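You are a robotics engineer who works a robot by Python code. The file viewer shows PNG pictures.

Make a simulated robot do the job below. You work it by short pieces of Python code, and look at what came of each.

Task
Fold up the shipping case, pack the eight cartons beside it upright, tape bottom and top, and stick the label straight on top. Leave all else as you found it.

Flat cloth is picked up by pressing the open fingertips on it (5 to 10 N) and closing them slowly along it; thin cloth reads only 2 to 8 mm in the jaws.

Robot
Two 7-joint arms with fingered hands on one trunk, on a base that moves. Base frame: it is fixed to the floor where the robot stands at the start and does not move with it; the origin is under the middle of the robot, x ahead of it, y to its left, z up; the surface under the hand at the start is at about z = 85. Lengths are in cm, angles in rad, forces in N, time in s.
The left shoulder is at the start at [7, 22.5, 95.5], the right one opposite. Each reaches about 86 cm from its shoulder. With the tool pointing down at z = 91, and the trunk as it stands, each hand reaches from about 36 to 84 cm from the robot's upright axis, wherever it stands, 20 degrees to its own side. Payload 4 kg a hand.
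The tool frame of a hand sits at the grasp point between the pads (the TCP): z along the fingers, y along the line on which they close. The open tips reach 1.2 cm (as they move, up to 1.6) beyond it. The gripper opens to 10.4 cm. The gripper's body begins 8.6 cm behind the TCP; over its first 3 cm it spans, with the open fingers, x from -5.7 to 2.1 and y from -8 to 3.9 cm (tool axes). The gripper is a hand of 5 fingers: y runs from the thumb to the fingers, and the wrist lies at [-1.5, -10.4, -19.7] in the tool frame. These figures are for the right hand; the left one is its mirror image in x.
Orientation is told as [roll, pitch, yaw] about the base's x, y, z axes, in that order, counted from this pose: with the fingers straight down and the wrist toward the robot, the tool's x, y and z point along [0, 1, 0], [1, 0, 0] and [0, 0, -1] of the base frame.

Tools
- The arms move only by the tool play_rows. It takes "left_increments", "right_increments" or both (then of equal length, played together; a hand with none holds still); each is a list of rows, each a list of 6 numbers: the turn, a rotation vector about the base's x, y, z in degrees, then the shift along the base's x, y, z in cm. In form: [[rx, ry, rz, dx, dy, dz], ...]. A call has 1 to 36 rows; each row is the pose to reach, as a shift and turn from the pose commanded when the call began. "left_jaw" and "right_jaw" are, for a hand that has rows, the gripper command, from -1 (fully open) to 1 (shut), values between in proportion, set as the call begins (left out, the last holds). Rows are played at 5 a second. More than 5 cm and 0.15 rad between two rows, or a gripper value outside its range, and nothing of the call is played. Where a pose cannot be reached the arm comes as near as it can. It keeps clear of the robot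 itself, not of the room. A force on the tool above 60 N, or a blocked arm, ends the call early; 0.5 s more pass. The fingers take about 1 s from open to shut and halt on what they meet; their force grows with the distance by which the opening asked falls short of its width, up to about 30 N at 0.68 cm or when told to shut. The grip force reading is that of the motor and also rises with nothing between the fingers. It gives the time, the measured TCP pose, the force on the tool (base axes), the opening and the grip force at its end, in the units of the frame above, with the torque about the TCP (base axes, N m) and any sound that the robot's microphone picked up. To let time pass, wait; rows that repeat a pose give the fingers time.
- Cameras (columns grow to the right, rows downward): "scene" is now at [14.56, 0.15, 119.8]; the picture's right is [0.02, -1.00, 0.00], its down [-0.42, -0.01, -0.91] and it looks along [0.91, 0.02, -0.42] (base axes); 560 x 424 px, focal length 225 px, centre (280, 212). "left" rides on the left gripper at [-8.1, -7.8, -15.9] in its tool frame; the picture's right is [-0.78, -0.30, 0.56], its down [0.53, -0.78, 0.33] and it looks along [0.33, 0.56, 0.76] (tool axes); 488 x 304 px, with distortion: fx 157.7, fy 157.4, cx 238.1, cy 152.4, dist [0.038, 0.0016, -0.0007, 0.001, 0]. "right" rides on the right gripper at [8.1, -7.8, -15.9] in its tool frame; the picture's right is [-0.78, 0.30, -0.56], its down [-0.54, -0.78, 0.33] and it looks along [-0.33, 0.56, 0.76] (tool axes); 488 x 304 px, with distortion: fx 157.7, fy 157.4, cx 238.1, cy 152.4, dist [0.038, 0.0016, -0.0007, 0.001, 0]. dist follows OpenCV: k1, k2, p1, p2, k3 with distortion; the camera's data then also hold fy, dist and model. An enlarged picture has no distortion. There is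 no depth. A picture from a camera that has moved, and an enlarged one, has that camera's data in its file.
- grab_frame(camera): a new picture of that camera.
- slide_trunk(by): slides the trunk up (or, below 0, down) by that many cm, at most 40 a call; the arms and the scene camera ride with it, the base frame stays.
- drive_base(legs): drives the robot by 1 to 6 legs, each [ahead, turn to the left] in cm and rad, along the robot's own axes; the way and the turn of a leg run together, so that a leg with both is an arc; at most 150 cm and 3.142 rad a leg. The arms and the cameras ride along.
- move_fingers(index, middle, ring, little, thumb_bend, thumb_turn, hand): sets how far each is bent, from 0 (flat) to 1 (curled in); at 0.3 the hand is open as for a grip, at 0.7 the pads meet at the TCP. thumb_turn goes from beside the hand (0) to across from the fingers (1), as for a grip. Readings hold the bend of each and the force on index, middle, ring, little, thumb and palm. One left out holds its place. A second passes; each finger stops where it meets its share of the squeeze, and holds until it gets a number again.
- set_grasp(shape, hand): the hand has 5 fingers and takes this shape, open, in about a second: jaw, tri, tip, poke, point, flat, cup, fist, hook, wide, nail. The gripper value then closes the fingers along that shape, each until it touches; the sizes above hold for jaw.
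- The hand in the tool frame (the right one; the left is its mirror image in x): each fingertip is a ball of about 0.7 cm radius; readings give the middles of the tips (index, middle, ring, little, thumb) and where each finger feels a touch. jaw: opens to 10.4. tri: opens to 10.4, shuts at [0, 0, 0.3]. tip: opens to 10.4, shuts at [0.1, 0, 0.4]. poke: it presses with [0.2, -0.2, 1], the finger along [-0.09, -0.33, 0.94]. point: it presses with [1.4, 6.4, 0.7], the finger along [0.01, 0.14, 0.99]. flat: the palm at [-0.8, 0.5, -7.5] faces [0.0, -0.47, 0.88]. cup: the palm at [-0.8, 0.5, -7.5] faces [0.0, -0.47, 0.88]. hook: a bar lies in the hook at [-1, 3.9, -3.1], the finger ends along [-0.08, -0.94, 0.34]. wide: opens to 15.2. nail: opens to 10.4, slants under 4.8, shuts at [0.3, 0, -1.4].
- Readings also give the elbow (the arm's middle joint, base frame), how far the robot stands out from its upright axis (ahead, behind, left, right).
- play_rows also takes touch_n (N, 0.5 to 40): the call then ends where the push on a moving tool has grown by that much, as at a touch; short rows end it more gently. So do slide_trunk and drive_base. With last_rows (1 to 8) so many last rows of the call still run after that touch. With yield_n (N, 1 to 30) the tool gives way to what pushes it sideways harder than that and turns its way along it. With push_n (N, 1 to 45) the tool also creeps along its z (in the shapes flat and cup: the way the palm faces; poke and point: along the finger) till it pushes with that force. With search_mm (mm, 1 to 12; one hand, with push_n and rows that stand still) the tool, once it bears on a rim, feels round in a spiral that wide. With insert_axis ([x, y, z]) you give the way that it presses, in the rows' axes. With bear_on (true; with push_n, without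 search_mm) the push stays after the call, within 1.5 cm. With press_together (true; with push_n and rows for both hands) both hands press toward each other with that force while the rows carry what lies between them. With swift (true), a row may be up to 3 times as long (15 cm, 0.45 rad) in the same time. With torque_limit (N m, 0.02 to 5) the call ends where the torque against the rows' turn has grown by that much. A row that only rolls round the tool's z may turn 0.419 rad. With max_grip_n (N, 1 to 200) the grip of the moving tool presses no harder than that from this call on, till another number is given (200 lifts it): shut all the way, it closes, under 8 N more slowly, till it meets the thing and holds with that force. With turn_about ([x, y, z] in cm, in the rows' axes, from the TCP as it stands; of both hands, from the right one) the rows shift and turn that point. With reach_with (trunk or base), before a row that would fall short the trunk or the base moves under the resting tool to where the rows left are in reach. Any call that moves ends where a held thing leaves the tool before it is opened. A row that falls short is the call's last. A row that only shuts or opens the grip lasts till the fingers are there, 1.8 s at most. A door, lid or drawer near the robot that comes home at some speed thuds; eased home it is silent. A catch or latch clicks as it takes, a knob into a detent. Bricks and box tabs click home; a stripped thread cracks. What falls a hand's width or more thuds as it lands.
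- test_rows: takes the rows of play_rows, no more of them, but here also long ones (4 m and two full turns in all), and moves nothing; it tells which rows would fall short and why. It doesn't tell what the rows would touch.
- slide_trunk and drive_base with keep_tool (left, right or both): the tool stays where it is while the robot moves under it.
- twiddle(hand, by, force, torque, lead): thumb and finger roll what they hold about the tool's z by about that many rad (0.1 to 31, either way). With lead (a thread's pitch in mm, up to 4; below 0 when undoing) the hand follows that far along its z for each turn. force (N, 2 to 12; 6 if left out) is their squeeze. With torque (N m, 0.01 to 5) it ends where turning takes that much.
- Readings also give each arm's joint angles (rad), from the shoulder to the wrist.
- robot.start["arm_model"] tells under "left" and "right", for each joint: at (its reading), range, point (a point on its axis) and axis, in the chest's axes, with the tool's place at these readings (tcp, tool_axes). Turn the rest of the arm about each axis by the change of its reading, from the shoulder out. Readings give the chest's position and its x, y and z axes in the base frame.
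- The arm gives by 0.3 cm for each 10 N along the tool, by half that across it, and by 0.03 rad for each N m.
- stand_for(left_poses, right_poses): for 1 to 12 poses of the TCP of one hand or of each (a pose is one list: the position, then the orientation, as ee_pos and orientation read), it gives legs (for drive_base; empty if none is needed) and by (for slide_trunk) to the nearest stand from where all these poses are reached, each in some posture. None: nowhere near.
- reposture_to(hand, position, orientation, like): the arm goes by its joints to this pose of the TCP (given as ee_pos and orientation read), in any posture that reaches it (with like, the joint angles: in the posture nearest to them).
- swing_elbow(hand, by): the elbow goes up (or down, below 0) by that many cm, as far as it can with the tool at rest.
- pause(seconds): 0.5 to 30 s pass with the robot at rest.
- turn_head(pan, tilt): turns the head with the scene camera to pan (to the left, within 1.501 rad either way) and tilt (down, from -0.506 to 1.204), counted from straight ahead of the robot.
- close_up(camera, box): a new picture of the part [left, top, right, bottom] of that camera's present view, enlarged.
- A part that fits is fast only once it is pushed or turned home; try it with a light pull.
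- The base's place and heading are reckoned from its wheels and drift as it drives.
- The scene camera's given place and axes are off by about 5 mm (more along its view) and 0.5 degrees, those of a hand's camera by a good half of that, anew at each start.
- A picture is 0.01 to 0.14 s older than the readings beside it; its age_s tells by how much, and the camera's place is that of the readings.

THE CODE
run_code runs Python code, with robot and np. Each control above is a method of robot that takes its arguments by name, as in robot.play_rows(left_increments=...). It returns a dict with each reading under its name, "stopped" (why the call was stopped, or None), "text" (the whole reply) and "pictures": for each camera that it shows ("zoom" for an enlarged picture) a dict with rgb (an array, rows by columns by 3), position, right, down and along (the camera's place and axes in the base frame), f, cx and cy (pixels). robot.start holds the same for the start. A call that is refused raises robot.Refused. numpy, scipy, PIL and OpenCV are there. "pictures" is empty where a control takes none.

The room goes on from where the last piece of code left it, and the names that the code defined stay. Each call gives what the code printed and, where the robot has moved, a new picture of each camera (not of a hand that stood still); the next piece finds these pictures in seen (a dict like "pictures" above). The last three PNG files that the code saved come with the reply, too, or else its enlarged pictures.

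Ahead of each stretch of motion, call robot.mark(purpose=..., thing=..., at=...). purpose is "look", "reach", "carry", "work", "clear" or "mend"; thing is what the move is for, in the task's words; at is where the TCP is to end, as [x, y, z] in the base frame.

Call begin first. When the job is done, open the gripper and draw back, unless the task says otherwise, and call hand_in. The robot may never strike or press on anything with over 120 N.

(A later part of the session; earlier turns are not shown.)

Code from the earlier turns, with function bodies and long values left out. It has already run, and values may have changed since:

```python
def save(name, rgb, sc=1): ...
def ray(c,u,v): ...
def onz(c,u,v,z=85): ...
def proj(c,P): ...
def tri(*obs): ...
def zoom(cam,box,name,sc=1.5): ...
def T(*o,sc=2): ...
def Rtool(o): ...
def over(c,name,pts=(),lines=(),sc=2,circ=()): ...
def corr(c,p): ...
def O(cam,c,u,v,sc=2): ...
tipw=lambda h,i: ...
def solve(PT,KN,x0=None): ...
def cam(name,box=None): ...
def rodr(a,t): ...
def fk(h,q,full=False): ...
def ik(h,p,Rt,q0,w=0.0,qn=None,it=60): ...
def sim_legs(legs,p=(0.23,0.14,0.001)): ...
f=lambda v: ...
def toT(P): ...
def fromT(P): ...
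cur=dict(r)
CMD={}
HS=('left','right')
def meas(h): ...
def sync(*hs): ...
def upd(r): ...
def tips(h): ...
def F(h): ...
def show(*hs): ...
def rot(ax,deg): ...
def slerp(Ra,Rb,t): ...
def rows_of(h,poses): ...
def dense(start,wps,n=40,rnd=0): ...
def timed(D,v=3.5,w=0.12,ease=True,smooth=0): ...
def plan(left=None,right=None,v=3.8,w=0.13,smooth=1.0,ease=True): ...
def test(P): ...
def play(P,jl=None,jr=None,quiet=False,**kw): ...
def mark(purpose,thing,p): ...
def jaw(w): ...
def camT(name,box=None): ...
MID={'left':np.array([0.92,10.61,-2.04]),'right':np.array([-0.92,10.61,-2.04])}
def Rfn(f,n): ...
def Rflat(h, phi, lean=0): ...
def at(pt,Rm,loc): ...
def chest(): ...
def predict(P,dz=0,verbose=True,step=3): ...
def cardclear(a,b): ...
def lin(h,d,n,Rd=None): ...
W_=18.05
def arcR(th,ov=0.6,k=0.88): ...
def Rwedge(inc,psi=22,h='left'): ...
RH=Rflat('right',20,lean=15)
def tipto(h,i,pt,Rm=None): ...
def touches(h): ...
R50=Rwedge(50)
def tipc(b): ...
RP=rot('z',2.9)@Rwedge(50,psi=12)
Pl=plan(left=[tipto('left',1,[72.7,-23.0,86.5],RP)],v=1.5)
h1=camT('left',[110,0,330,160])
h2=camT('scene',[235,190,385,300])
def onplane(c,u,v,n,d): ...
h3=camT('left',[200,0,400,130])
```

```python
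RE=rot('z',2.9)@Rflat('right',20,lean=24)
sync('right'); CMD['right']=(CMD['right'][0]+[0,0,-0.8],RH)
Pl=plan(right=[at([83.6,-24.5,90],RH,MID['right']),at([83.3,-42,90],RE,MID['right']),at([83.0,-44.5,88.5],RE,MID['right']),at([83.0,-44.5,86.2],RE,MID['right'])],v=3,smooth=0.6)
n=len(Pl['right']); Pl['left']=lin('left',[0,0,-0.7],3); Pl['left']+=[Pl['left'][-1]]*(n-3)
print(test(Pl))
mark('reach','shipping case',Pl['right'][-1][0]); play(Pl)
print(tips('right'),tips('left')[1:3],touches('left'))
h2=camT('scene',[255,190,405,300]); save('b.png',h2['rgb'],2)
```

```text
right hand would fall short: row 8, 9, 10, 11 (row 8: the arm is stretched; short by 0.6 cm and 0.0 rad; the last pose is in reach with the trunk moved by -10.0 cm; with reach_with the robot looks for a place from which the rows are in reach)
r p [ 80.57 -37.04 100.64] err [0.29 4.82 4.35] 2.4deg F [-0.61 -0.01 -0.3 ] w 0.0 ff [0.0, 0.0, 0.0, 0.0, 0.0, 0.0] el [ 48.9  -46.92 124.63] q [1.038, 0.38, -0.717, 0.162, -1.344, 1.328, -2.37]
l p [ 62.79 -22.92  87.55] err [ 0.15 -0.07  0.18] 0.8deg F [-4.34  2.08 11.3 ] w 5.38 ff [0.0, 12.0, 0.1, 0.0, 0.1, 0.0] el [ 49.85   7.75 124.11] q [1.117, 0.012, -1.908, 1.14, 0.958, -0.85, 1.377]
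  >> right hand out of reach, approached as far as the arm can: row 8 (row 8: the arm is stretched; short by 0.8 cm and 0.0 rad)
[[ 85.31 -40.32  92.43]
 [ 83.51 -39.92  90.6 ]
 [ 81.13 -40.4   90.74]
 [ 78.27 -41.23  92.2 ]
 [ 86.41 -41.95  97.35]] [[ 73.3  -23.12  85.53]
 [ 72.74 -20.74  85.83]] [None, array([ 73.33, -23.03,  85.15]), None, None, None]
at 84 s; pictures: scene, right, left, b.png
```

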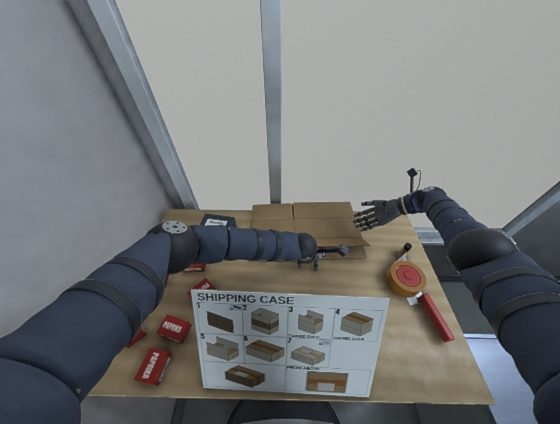

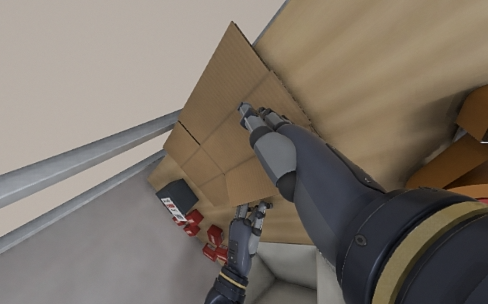

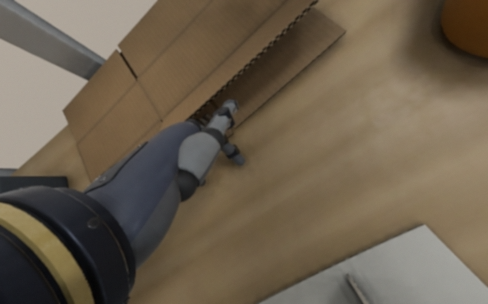

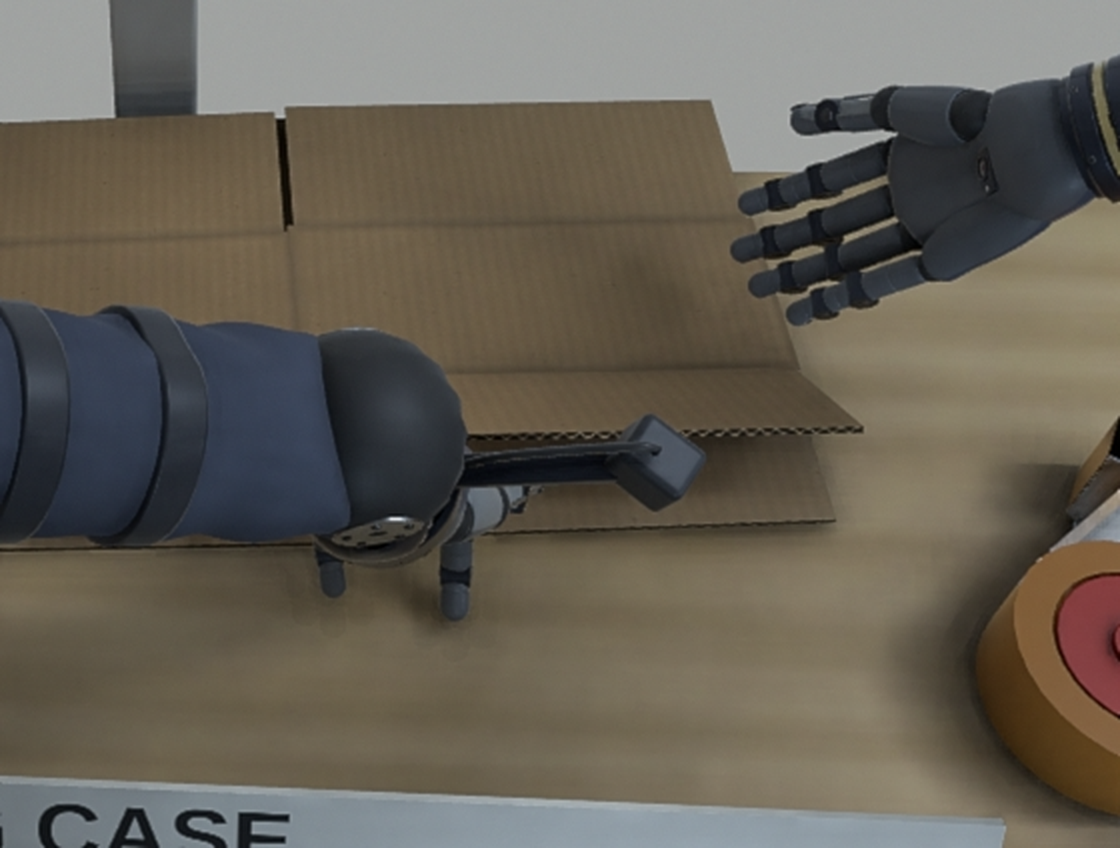

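```python
def go(P,purpose=None,thing=None,force=False,**kw):
    t=test(P)
    if 'every row is in reach' not in t and not force:
        print('NOT PLAYED:',t); return None
    if purpose: mark(purpose,thing,P[list(P)[0]][-1][0])
    return play(P,**kw)
sync('right')
RE=Rflat('right',23,lean=11)
Pl=plan(right=[at([83.0,-44.3,89.5],RE,MID['right']),at([82.8,-44.5,86.1],RE,MID['right'])],v=2.2,smooth=0.4)
_=predict(Pl)
go(Pl,'reach','shipping case')
print(tips('right'))
```

```text
r 2 e0.0 el [ 42.96 -53.17 120.67] wr [ 72.66 -55.09 111.76] card 14.1 [ 0.82  0.59 -0.78  0.73 -1.45  1.06 -2.  ]
r 4 e0.0 el [ 43.67 -51.58 120.14] wr [ 72.5  -55.24 109.17] card 12.5 [ 0.82  0.54 -0.77  0.6  -1.44  1.05 -2.11]
r p [ 80.25 -39.48  95.08] err [ 0.2  -0.01 -0.14] 0.2deg F [-0.05  0.31 -1.  ] w 0.0 ff [0.1, 0.0, 0.0, 0.1, 0.0, 0.0] el [ 44.35 -51.22 120.57] q [0.85, 0.531, -0.819, 0.56, -1.389, 1.047, -2.128]
[[ 84.66 -44.75  87.77]
 [ 82.94 -44.48  85.84]
 [ 80.52 -44.64  85.97]
 [ 77.56 -44.84  87.45]
 [ 85.49 -45.63  93.02]]
at 86 s; pictures: scene, right
```

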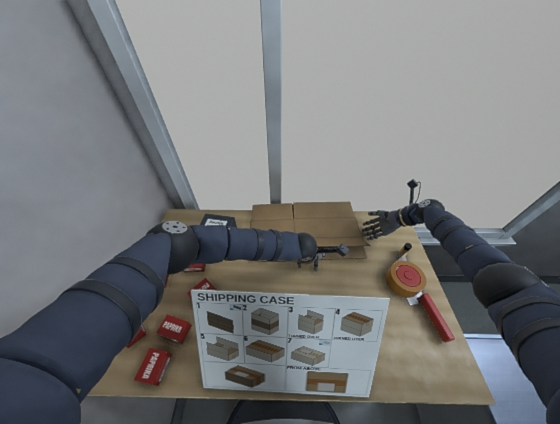

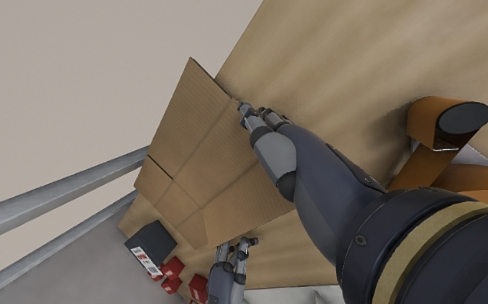

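```python
sync('right')
Pl={'right':lin('right',[0,2.0,-0.1],5)}; Pl['right']+=[Pl['right'][-1]]*2
go(Pl,'work','shipping case'); show('left')
print(tips('right')[1:3],touches('right'),tips('left')[1:3],touches('left'))
h2=camT('scene',[240,190,405,300]); save('b.png',h2['rgb'],2)
```

```text
r p [ 80.43 -37.95  94.87] err [ 0.18 -0.47 -0.11] 1.4deg F [ 1.08 -5.53  4.3 ] w 0.0 ff [0.0, 4.8, 3.6, 0.1, 0.0, 0.0] el [ 43.61 -51.57 120.43] q [0.831, 0.539, -0.846, 0.644, -1.424, 0.995, -2.049]
l p [ 62.76 -22.95  87.53] err [ 0.13 -0.1   0.16] 0.7deg F [-4.08  1.74 11.4 ] w 5.38 ff [0.1, 11.6, 0.1, 0.0, 0.0, 0.0] el [ 49.85   7.75 124.11] q [1.117, 0.012, -1.906, 1.138, 0.96, -0.852, 1.375]
[[ 83.22 -43.2   85.75]
 [ 80.91 -43.39  85.69]] [None, array([ 83.2 , -42.64,  85.9 ]), array([ 80.8 , -43.45,  85.17]), None, None] [[ 73.48 -23.17  85.71]
 [ 72.72 -20.85  85.83]] [None, array([ 73.33, -23.08,  85.17]), None, None, None]
at 88 s; pictures: scene, right, b.png
```

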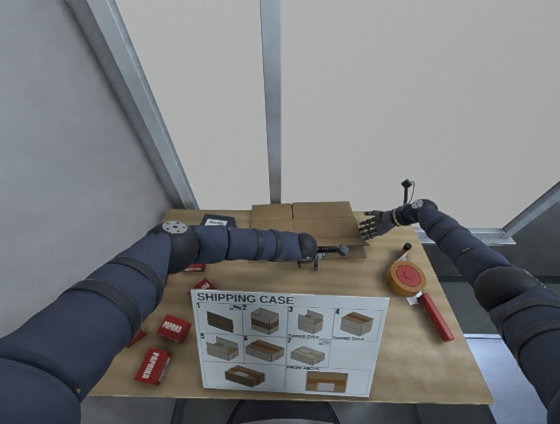

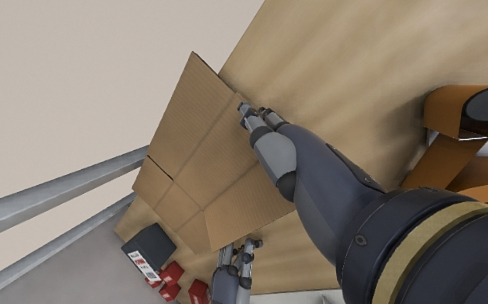

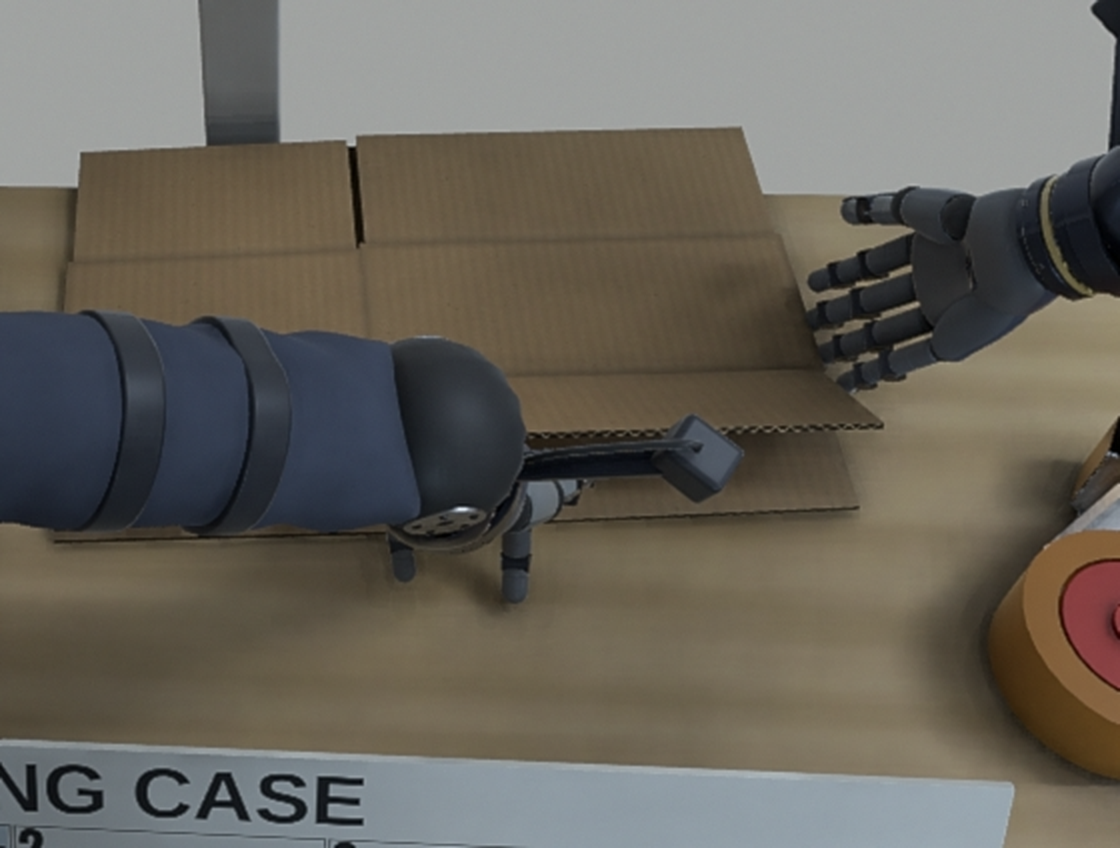

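```python
pR0=CMD['right'][0].copy()
Pl={'right':[(pR0+[-0.15*min(1,z),y,z],RE) for y,z in [(0.25,0.3),(0.45,0.8),(0.58,1.4),(0.7,2.1),(0.8,2.6),(0.8,2.6),(0.8,2.6)]]}
go(Pl,'work','shipping case'); show('left')
print(tips('right')[1:3],touches('right'),tips('left')[1:3],touches('left'))
h2=camT('scene',[240,190,405,300]); save('b.png',h2['rgb'],2)
h1=camT('left',[60,0,360,200]); save('a.png',h1['rgb'],2)
```

```text
r p [ 80.15 -37.29  97.29] err [ 0.05 -0.61 -0.29] 1.5deg F [ 1.84 -7.16  0.3 ] w 0.0 ff [0.0, 3.1, 3.8, 0.1, 0.1, 0.1] el [ 42.73 -53.38 120.74] q [0.819, 0.602, -0.862, 0.806, -1.449, 0.988, -1.934]
l p [ 62.81 -22.92  87.63] err [ 0.17 -0.08  0.26] 1.0deg F [-3.07  2.39 11.2 ] w 5.38 ff [0.0, 10.8, 0.1, 0.0, 0.0, 0.0] el [ 49.85   7.75 124.11] q [1.119, 0.012, -1.908, 1.138, 0.956, -0.853, 1.382]
[[ 83.   -42.6   88.2 ]
 [ 80.65 -42.85  88.06]] [None, array([ 83.05, -42.23,  88.16]), array([ 80.65, -42.39,  88.22]), None, None] [[ 73.51 -22.79  85.78]
 [ 72.81 -20.72  86.06]] [None, array([ 73.46, -22.89,  85.39]), None, None, None]
at 90 s; pictures: scene, right, b.png, a.png
```

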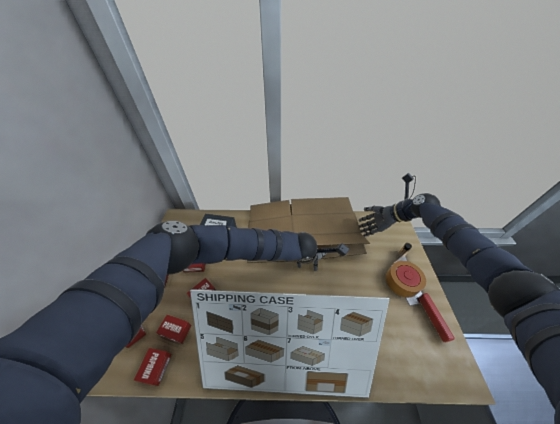

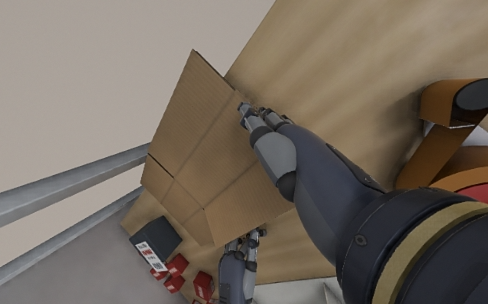

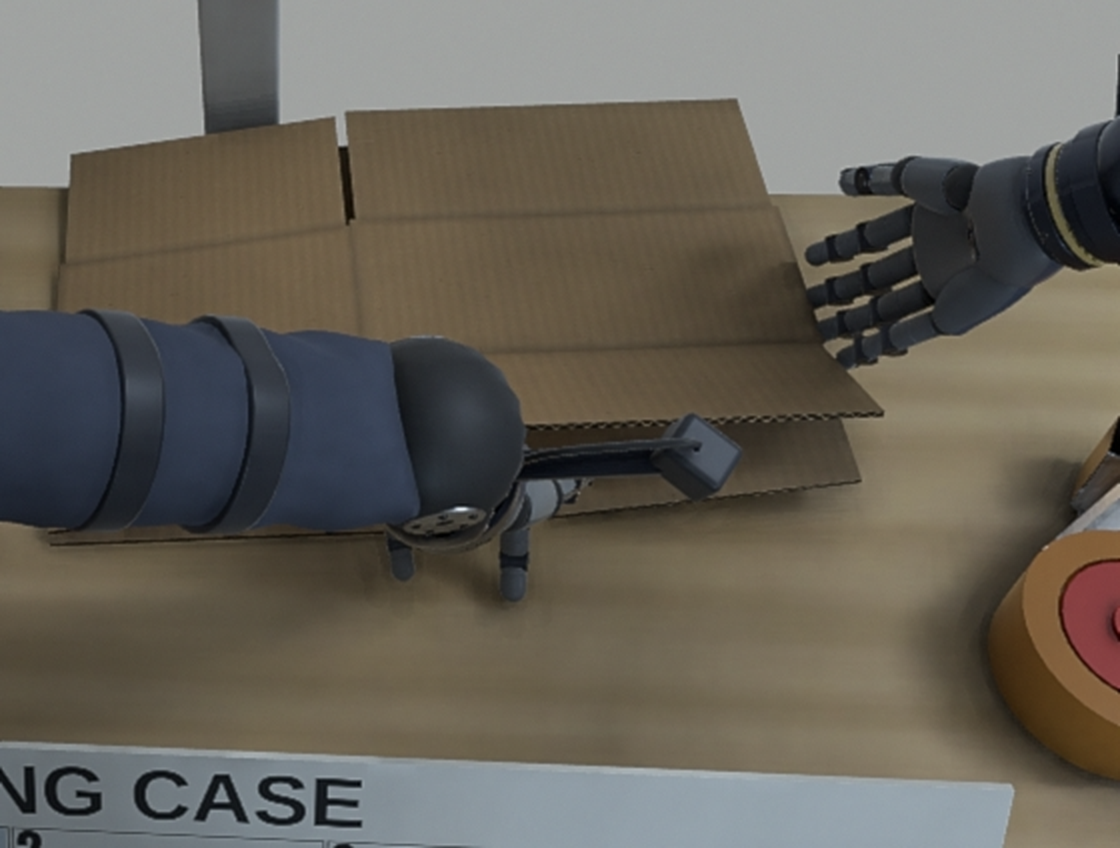

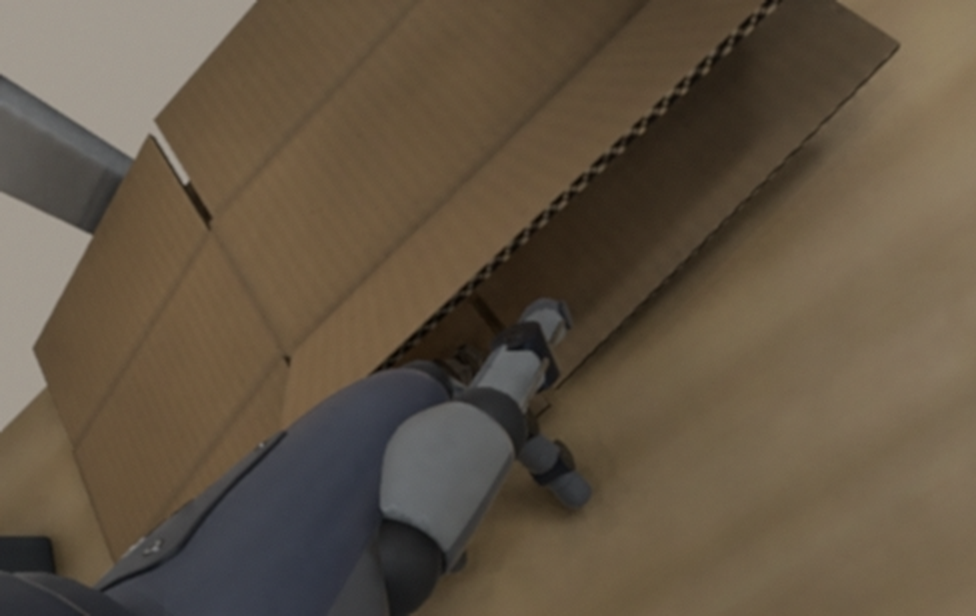

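```python
pR1=CMD['right'][0].copy()
def arc2(th):
    t=np.radians(th);t0=np.radians(10)
    ov=np.interp(th,[10,25,65],[0,-0.3,-0.5])
    dy=W_*(np.cos(t0)-np.cos(t))+ov
    return pR1+np.array([-dy*0.07,dy,np.interp(th,[10,30,65],[1,0.95,0.85])*W_*(np.sin(t)-np.sin(t0))])
ths=[13,18,24,30,36,42,48,54,60,64,65,65]
Pl={'right':[(arc2(t),RE) for t in ths]}
go(Pl,'work','shipping case'); show('left')
print(tips('right')[1:3],touches('right'),tips('left')[1:3],touches('left'))
h2=camT('scene',[220,160,400,300]); save('b.png',h2['rgb'],2)
h1=camT('left'); save('a.png',h1['rgb'],2)
```

```text
r p [ 79.62 -28.12 109.42] err [ 0.2  -1.08  0.6 ] 4.0deg F [  2.18 -11.56  15.4 ] w 0.0 ff [0.1, 6.7, 13.6, 0.9, 0.0, 0.1] el [ 43.61 -55.64 123.72] q [0.927, 0.684, -0.946, 1.309, -1.698, 1.019, -1.346]
l p [ 62.74 -22.81  87.62] err [0.11 0.03 0.25] 1.0deg F [-2.61  3.43  9.5 ] w 5.38 ff [0.0, 9.3, 0.0, 0.1, 0.0, 0.0] el [ 49.85   7.75 124.11] q [1.117, 0.01, -1.908, 1.133, 0.96, -0.855, 1.381]
[[ 82.59 -33.94 100.57]
 [ 80.53 -34.13 100.49]] [None, array([ 82.58, -33.51, 100.31]), array([ 80.52, -33.98, 100.19]), array([ 77.24, -33.78, 101.89]), None] [[ 73.48 -22.55  85.8 ]
 [ 72.85 -20.51  86.06]] [None, array([ 73.46, -22.37,  85.31]), None, None, None]
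at 93 s; pictures: scene, right, b.png, a.png
```

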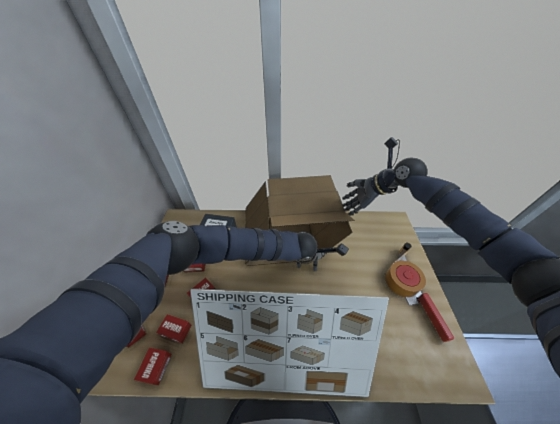

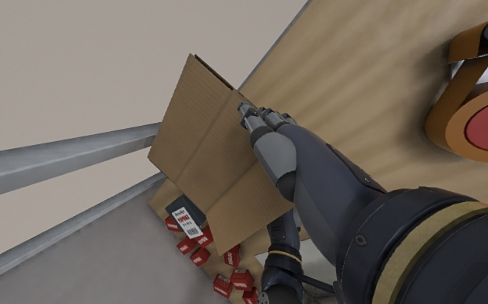

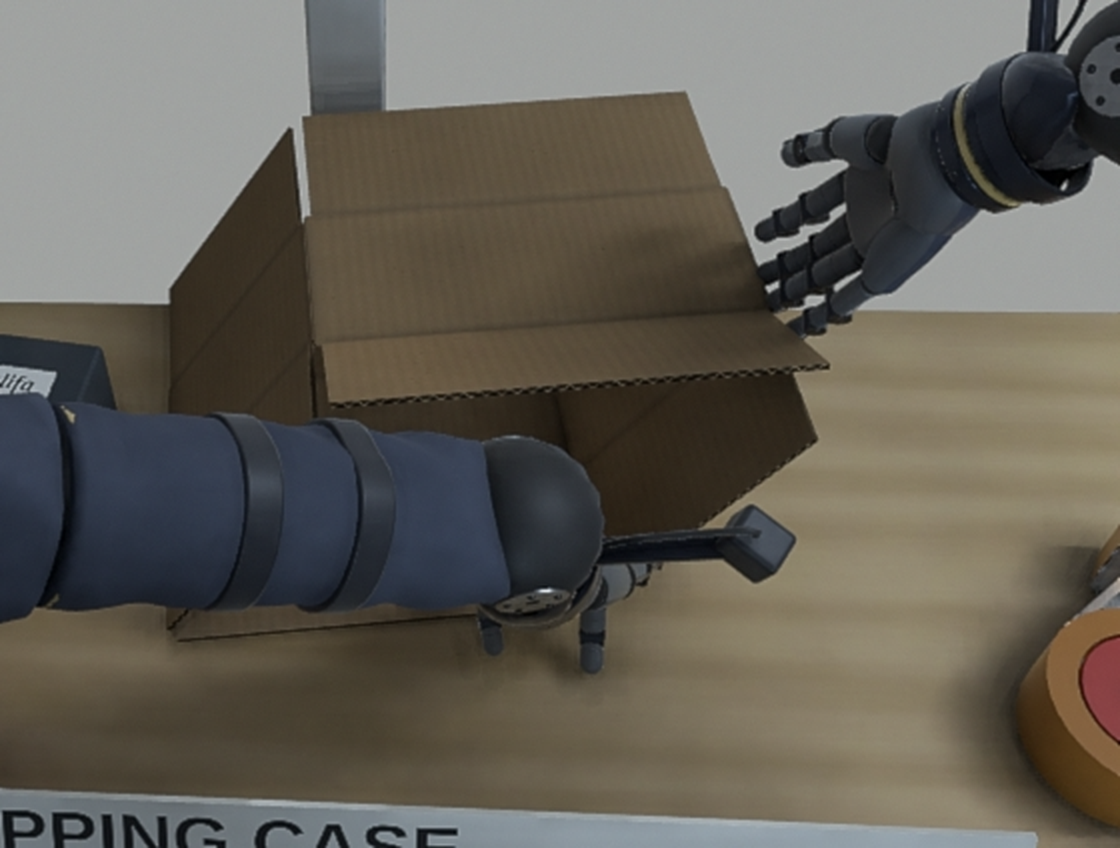

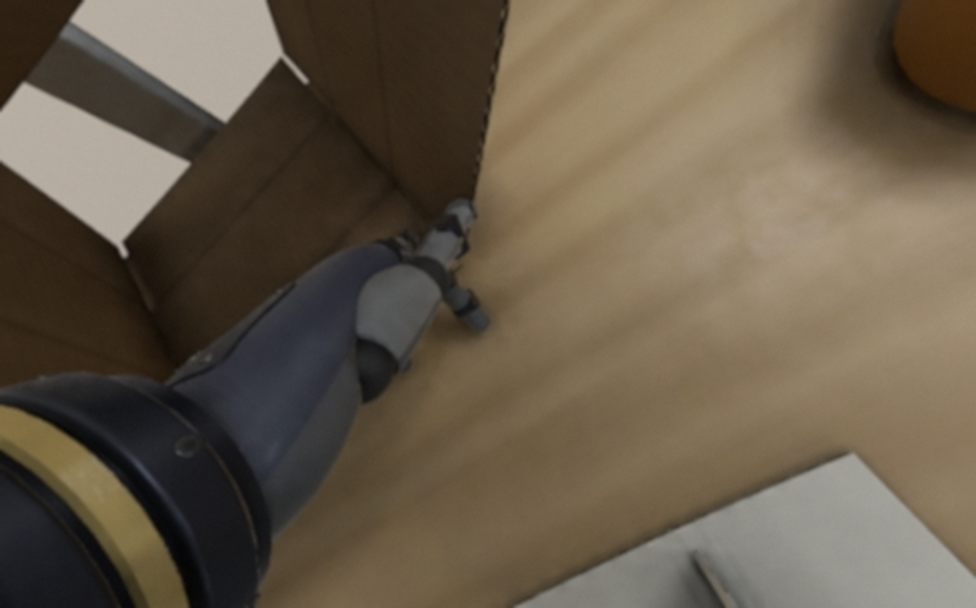

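```python
locR=(np.array(cur['right_fingertips'][1])+np.array(cur['right_fingertips'][2]))/2
print(CMD['right'][0]+RE@locR, tips('right')[1:3].mean(0))
def arc3(th,rad=18.05):
    t=np.radians(th); y=-24.3-rad*np.cos(t)
    return at([81.45-(y+34)*0.09,y,85.15+rad*np.sin(t)],RE,locR)
Pl={'right':[arc3(t,r_) for t,r_ in [(61,17.2),(65,17.7),(70,17.9),(75,17.95),(80,17.95),(85,17.95),(89,17.95),(90,17.95),(90,17.95),(90,17.95)]]}
go(Pl,'work','shipping case'); show('left')
print(tips('right')[1:3],touches('right'),tips('left'),touches('left'))
h2=camT('scene',[220,160,400,300]); save('b.png',h2['rgb'],2)
h1=camT('left'); save('a.png',h1['rgb'],2)
```

```text
[ 81.08 -32.4   99.53] [ 81.56 -34.04 100.53]
r p [ 78.79 -18.86 112.83] err [-0.13  0.08  0.44] 0.9deg F [-4.2  -0.98  9.2 ] w 0.0 ff [0.1, 2.0, 9.3, 0.0, 0.0, 0.0] el [ 46.07 -52.3  124.17] q [0.99, 0.571, -0.997, 1.393, -1.785, 1.037, -1.098]
l p [ 62.83 -22.79  87.66] err [0.19 0.06 0.29] 0.7deg F [-2.46  3.11  8.3 ] w 5.38 ff [0.0, 8.1, 0.1, 0.0, 0.1, 0.0] el [ 50.     7.92 123.49] q [1.115, 0.01, -1.906, 1.129, 0.967, -0.853, 1.372]
[[ 81.61 -23.97 103.64]
 [ 78.9  -23.72 103.76]] [None, array([ 81.57, -23.56, 103.25]), array([ 79.15, -23.59, 103.33]), None, None] [[ 65.19 -23.68  86.51]
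 [ 73.58 -22.61  85.79]
 [ 72.94 -20.54  86.07]
 [ 65.64 -18.08  87.26]
 [ 69.44 -27.01  90.81]] [None, array([ 73.58, -22.56,  85.37]), None, None, None]
at 95 s; pictures: scene, right, b.png, a.png
```

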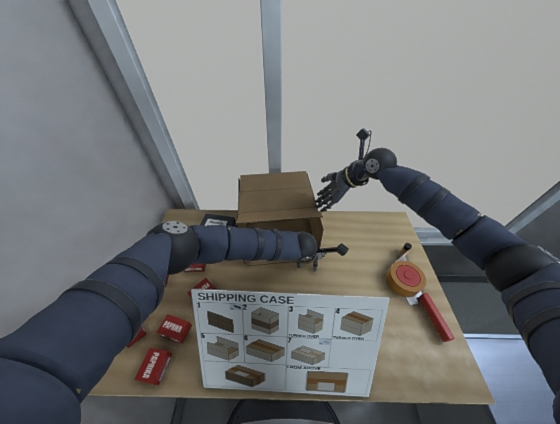

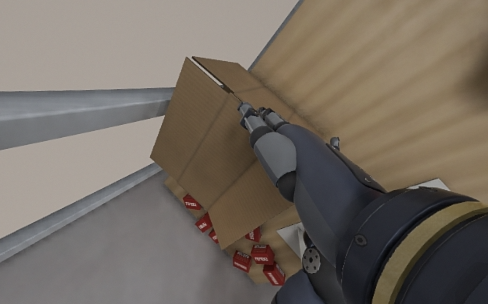

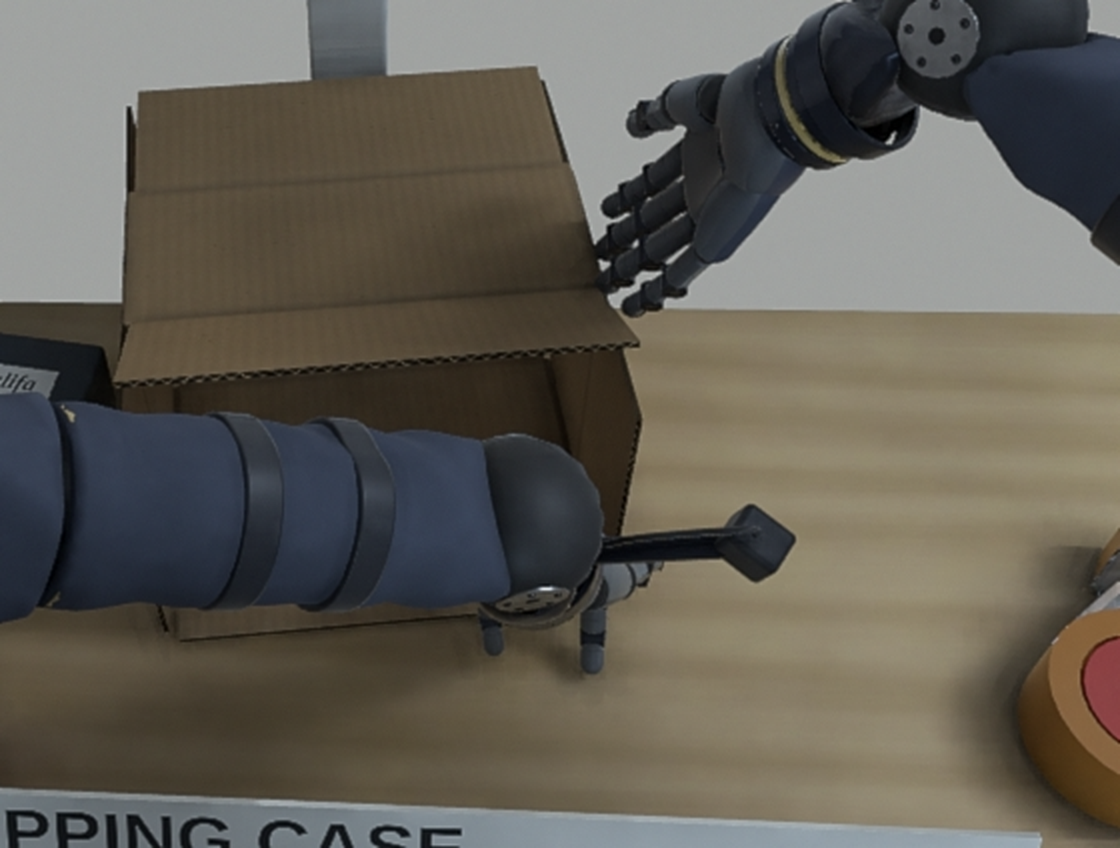

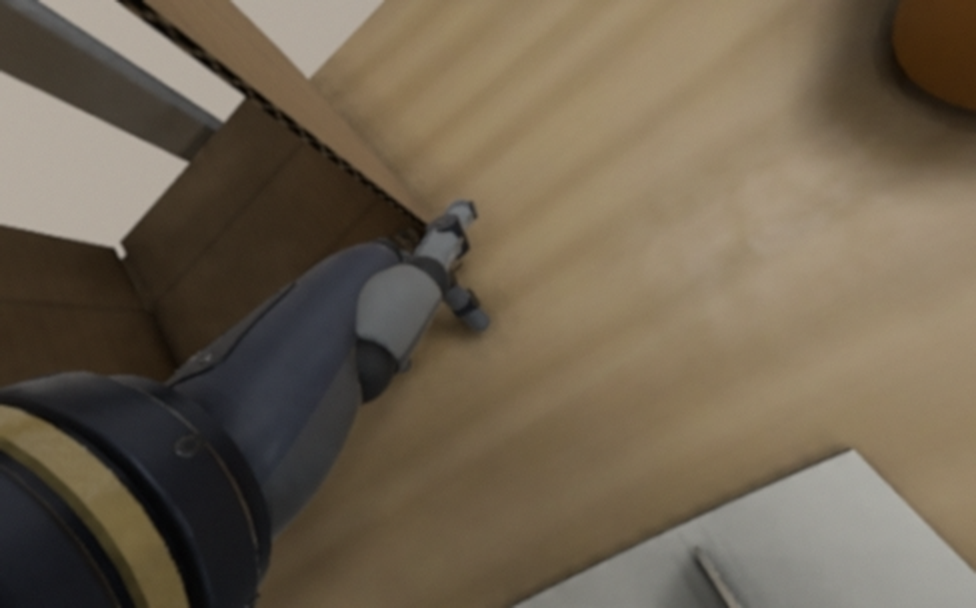

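```python
def rigid(h,c,yaw,d,n):
    p,Rm=CMD[h]; out=[]
    for i in range(1,n+1):
        t=i/n; t=t*t*(3-2*t); Rz=rot('z',yaw*t)
        out.append((np.array(c)+Rz@(p-c)+np.array(d)*t,Rz@Rm))
    return out
print(onz(h2,139/2,91/2,103.5),onz(h2,537/2,67/2,103.5),onz(h2,127/2,326/2,103.5),onz(h2,600/2,284/2,103.5),onz(h2,180/2,640/2,85.2),onz(h2,480/2,615/2,85.2))
Pl={'left':rigid('left',[82,-11,0],-4.5,[-1.0,-6,-0.1],7),'right':rigid('right',[82,-11,0],-4.5,[-0.6,-6,0.2],7)}
_=predict(Pl)
go(Pl,'carry','shipping case')
print(tips('right')[1:3],touches('right'),tips('left'),touches('left'))
h2=camT('scene',[220,160,400,300]); save('b.png',h2['rgb'],2)
```

```text
[ 95.12   4.62 103.5 ] [ 98.11 -20.77 103.5 ] [ 75.39   2.39 103.5 ] [ 79.11 -23.35 103.5 ] [66.48  0.5  85.2 ] [ 68.63 -17.44  85.2 ]
l 2 e0.0 el [ 49.15   6.11 123.61] wr [ 59.38 -19.28 108.91] card 3.3 [ 1.1  -0.04 -1.91  1.08  0.99 -0.85  1.32]
l 5 e0.0 el [ 48.75   4.04 123.35] wr [ 58.59 -21.62 108.86] card 2.7 [ 1.09 -0.1  -1.91  1.03  1.   -0.85  1.29]
l 6 e0.0 el [ 48.69   3.82 123.33] wr [ 58.52 -21.85 108.85] card 2.7 [ 1.09 -0.11 -1.91  1.03  1.   -0.85  1.29]
r 2 e0.0 el [ 44.51 -53.73 124.05] wr [ 70.41 -36.72 126.42] card 14.4 [ 0.96  0.62 -0.98  1.42 -1.77  1.02 -1.11]
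r 5 e0.0 el [ 42.83 -55.98 124.29] wr [ 69.08 -39.52 126.53] card 15.6 [ 0.92  0.71 -0.96  1.48 -1.76  1.   -1.09]
r 6 e0.0 el [ 42.65 -56.2  124.32] wr [ 68.95 -39.8  126.54] card 15.7 [ 0.92  0.71 -0.95  1.49 -1.76  1.   -1.08]
l p [ 61.21 -27.09  87.34] err [0.44 0.2  0.07] 1.3deg F [1.08 4.39 9.3 ] w 5.38 ff [0.0, 8.9, 0.7, 0.0, 0.0, 0.1] el [ 48.     4.71 120.81] q [1.018, -0.079, -1.761, 1.056, 0.871, -0.946, 1.257]
r p [ 77.78 -24.68 112.43] err [ 0.08 -0.01 -0.16] 0.5deg F [-0.86 -0.98  1.8 ] w 0.0 ff [0.1, 0.1, 1.7, 0.0, 0.0, 0.0] el [ 43.09 -56.84 124.11] q [0.929, 0.721, -0.955, 1.501, -1.761, 1.011, -1.077]
[[ 80.22 -29.95 103.26]
 [ 77.72 -29.86 103.18]] [None, None, array([ 77.76, -29.53, 102.79]), None, None] [[ 63.5  -28.14  86.19]
 [ 72.35 -27.35  85.65]
 [ 71.52 -25.44  85.79]
 [ 64.35 -22.59  86.99]
 [ 67.49 -31.8   90.47]] [None, array([ 72.4 , -27.38,  85.23]), array([ 71.51, -25.47,  85.14]), None, None]
at 97 s; pictures: scene, right, left, b.png
```

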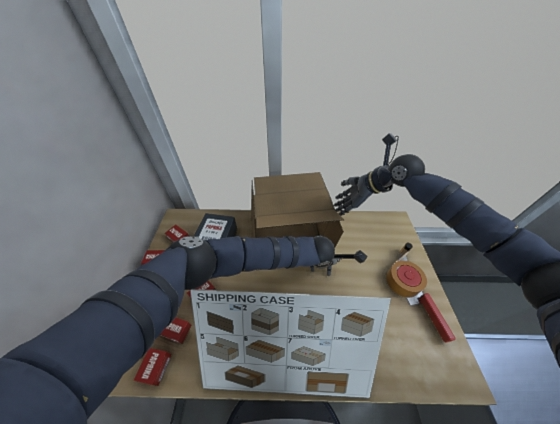

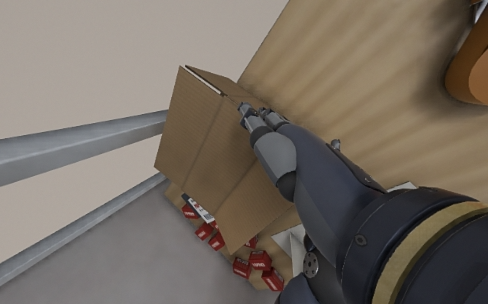

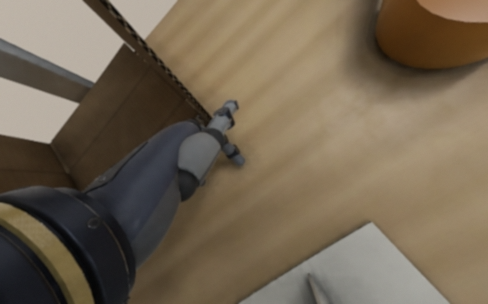

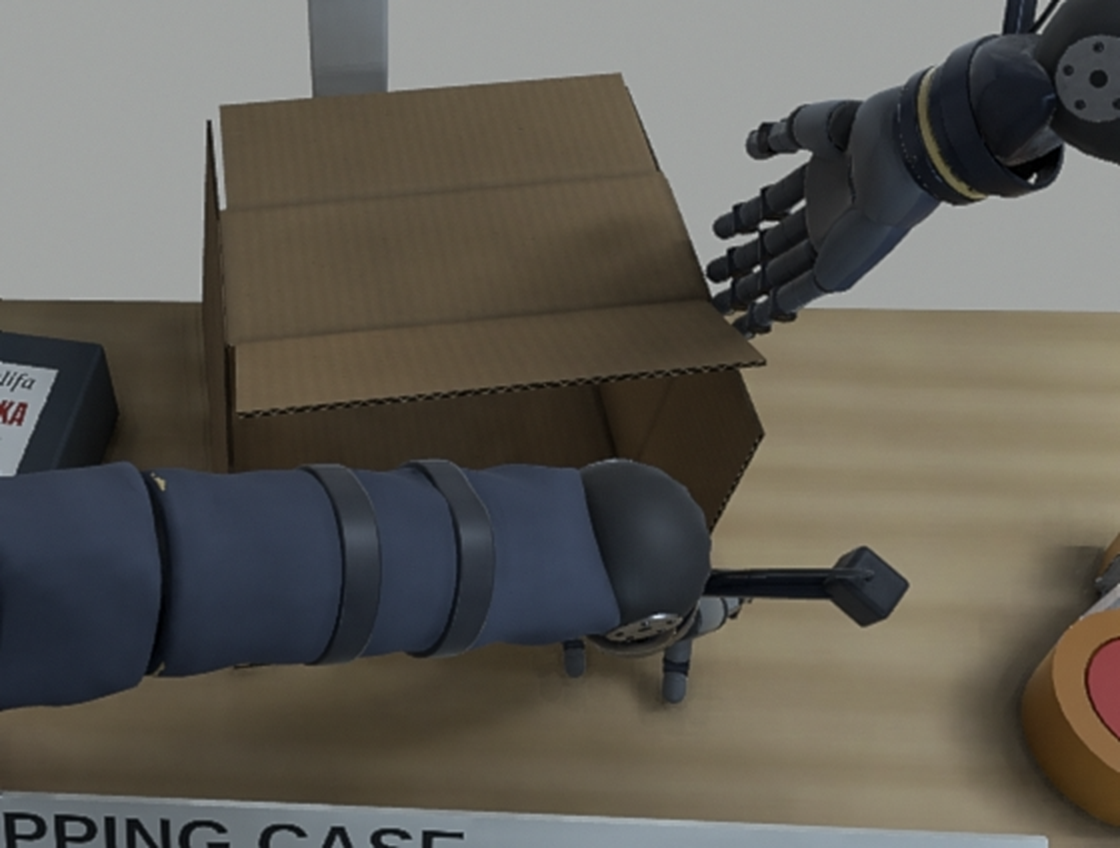

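```python
sync()
RP2=rot('z',5)@Rwedge(52,psi=14)
RE2=rot('z',7)@Rflat('right',22,lean=8)
Pl=plan(left=[tipto('left',1,[72.3,-26.8,87.3]),tipto('left',1,[71.5,-20,87.3],RP2),tipto('left',1,[71.6,-19.5,86.2],RP2)],
 right=[at([79.5,-34,102.8],RE,locR),at([81.5,-38.5,101],RE2,locR),at([83,-42,97.5],RE2,locR)],v=2.2,smooth=0.4)
go(Pl,'work','shipping case')
print(tips('right')[1:3],touches('right'),tips('left'),touches('left'))
h2=camT('scene',[220,160,400,300]); save('b.png',h2['rgb'],2)
h1=camT('left'); save('a.png',h1['rgb'],2)
h3=camT('right'); save('c.png',h3['rgb'],2)
```

```text
l p [ 60.24 -20.15  88.69] err [-0.36 -0.19  0.04] 1.9deg F [-0.32 -0.76  5.2 ] w 5.38 ff [0.1, 4.7, 2.4, 0.0, 0.0, 0.0] el [ 47.28  12.72 119.86] q [0.97, 0.168, -1.632, 1.297, 0.885, -1.0, 1.206]
r p [ 80.71 -36.29 106.58] err [-0.2   0.09  0.03] 0.6deg F [-0.51 -0.02  0.  ] w 0.0 ff [0.1, 0.1, 0.0, 0.0, 0.0, 0.1] el [ 44.41 -55.12 124.32] q [0.956, 0.668, -0.888, 0.946, -1.478, 1.175, -1.805]
[[ 83.83 -41.27  97.52]
 [ 81.56 -41.75  97.55]] [] [[ 62.48 -21.15  87.39]
 [ 70.43 -20.6   85.8 ]
 [ 69.92 -18.43  86.11]
 [ 63.13 -15.54  87.88]
 [ 66.99 -24.43  91.46]] [None, array([ 70.43, -20.61,  85.34]), array([ 67.44, -16.42,  91.23]), None, None]
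at 99 s; pictures: scene, right, left, b.png, a.png, c.png
```

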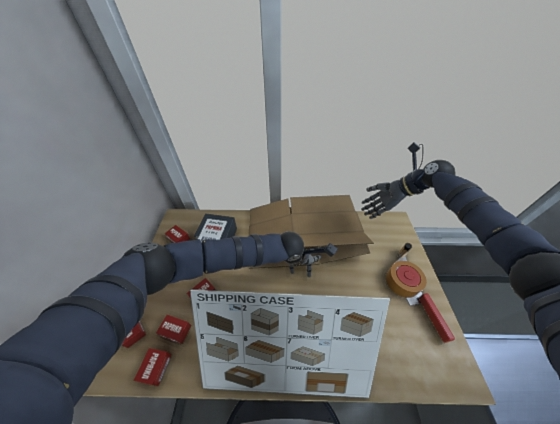

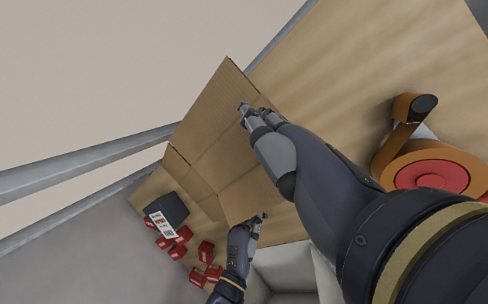

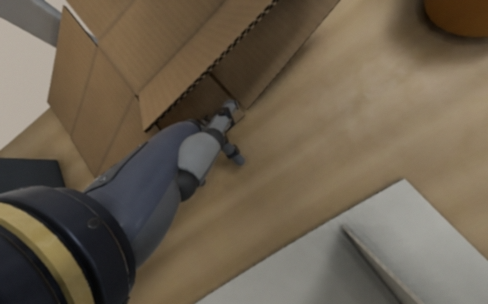

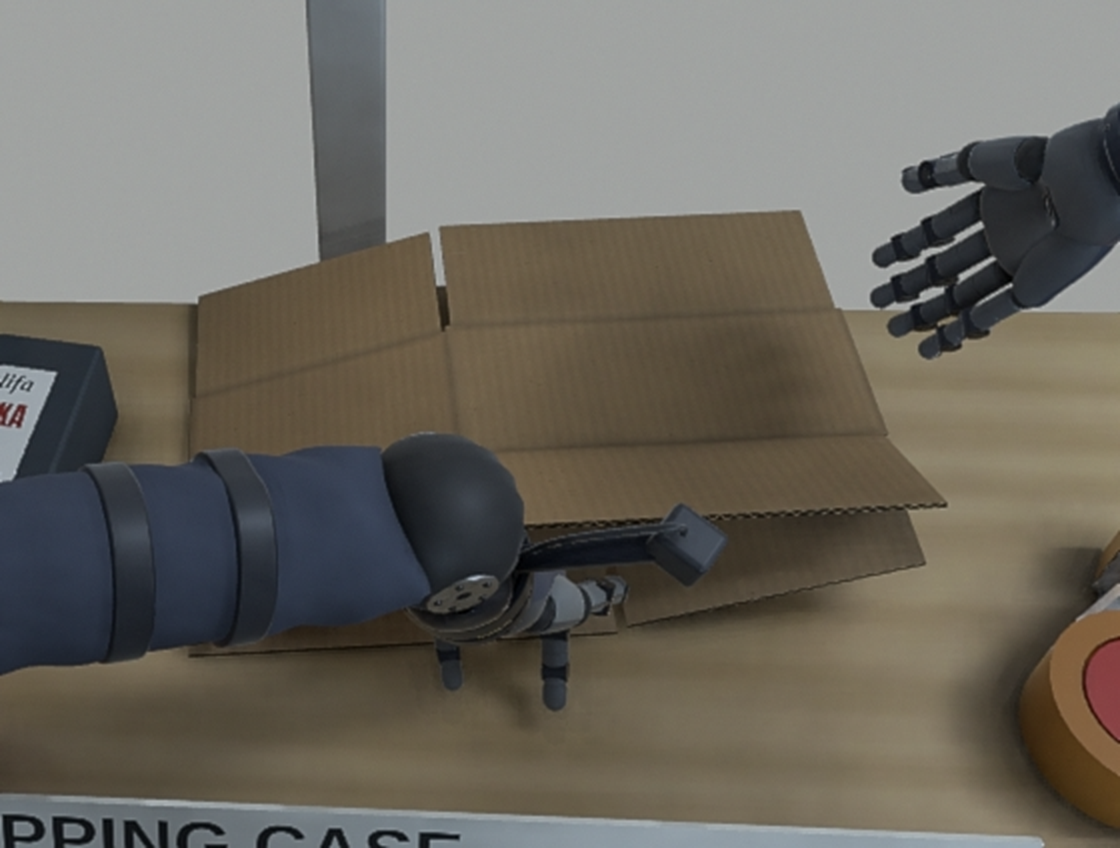

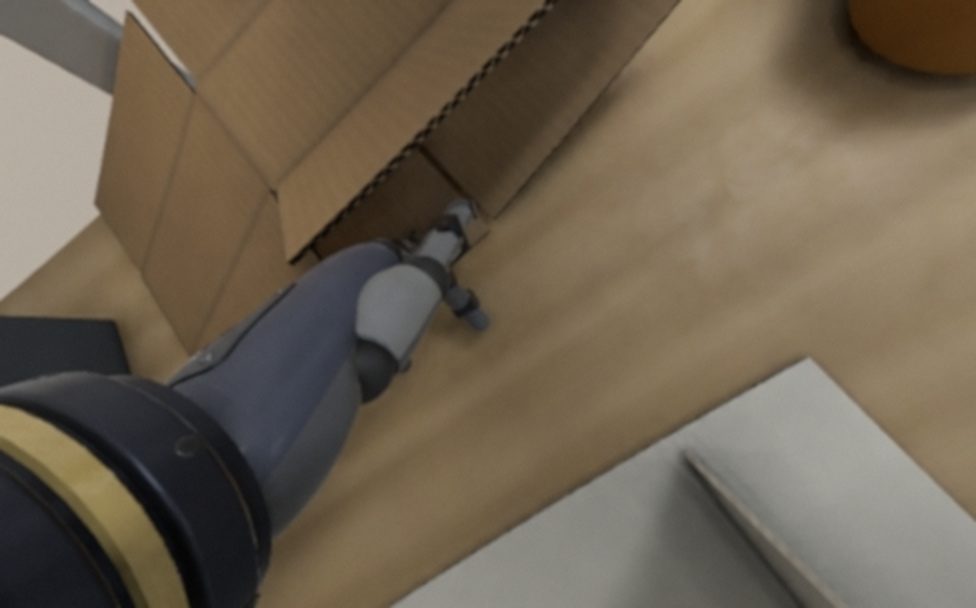

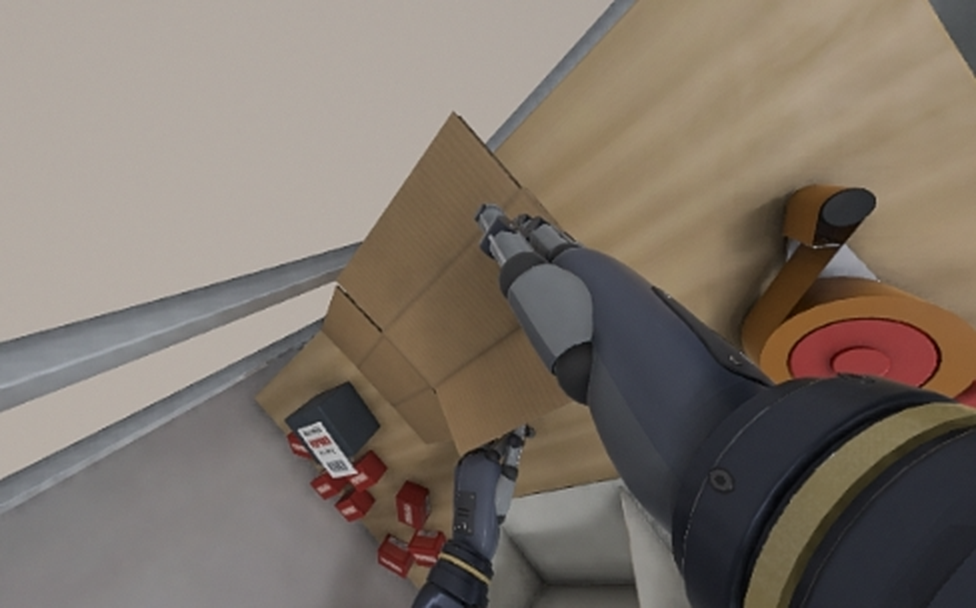

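```python
print('far R corner',T((h2,800,211),(h3,453,113)),'far crease R',T((h2,842,309),(h3,522,186)))
print('far slot',T((h2,444,327),(h3,383,332),(h1,194,90)),'near slot',T((h3,436,389),(h1,275,193)))
print('near crease R',onz(h2,888/2,436/2,90.5),'hinge near',onz(h2,622/2,629/2,85.2),onz(h1,491/2,222/2,85.2),'near L',onz(h2,190/2,656/2,85.2),'far L',onz(h2,198/2,296/2,85.5))
print('short flap corner',onz(h2,926/2,564/2,90.2))
```

```text
far R corner (array([ 97.46, -40.22,  91.52]), [0.01, 0.01]) far crease R (array([ 88.56, -41.41,  91.31]), [0.08, 0.08])
far slot (array([ 86.33, -15.15,  91.38]), [0.08, 0.15, 0.21]) near slot (array([ 75.93, -16.23,  91.54]), [0.26, 0.26])
near crease R [ 78.75 -42.6   90.5 ] hinge near [ 67.97 -25.95  85.2 ] [ 68.34 -25.9   85.2 ] near L [65.54 -0.32 85.2 ] far L [93.84  2.49 85.5 ]
short flap corner [ 69.87 -42.94  90.2 ]
at 99 s; pictures: none, as the robot has not moved
```

```python
sync()
YW=5.9; eR=rot('z',YW)@np.array([0,-1.,0]); Hc=np.array([81.7,-24.8,85.3])
RE=rot('z',YW)@Rflat('right',21,lean=9)
locR=(np.array(cur['right_fingertips'][1])+np.array(cur['right_fingertips'][2]))/2
def arc4(th,rad):
    t=np.radians(th); return at(Hc+rad*(np.cos(t)*eR+np.array([0,0,np.sin(t)])),RE,locR)
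Pl=plan(right=[arc4(26,21.2),arc4(17.5,20.0),arc4(18.3,18.1)],v=2.0,smooth=0.3)
n=len(Pl['right']); Pl['left']=lin('left',[0,0,-0.5],2); Pl['left']+=[Pl['left'][-1]]*(n-2)
for h in HS: Pl[h]+=[Pl[h][-1]]*2
go(Pl,'reach','shipping case')
print(tips('right')[1:3],touches('right'),touches('left'))
```

```text
r p [ 81.7  -36.91 100.24] err [ 0.01 -0.21  0.15] 0.5deg F [ 0.19 -2.05  0.6 ] w 0.0 ff [0.0, 2.1, 0.2, 0.0, 0.0, 0.0] el [ 46.32 -50.8  123.01] q [0.962, 0.524, -0.887, 0.618, -1.454, 1.143, -2.021]
l p [ 60.3  -20.28  88.62] err [ 0.05 -0.13  0.43] 1.3deg F [-2.78  1.03 11.1 ] w 5.38 ff [0.0, 10.5, 2.1, 0.0, 0.0, 0.0] el [ 46.92  12.75 119.68] q [0.963, 0.169, -1.635, 1.3, 0.855, -0.99, 1.222]
[[ 84.76 -42.27  91.03]
 [ 82.37 -42.41  91.21]] [None, array([ 84.69, -41.66,  90.84]), None, None, None] [None, array([ 70.51, -20.74,  85.55]), array([ 67.51, -16.67,  91.17]), None, None]
at 101 s; pictures: scene, right
```

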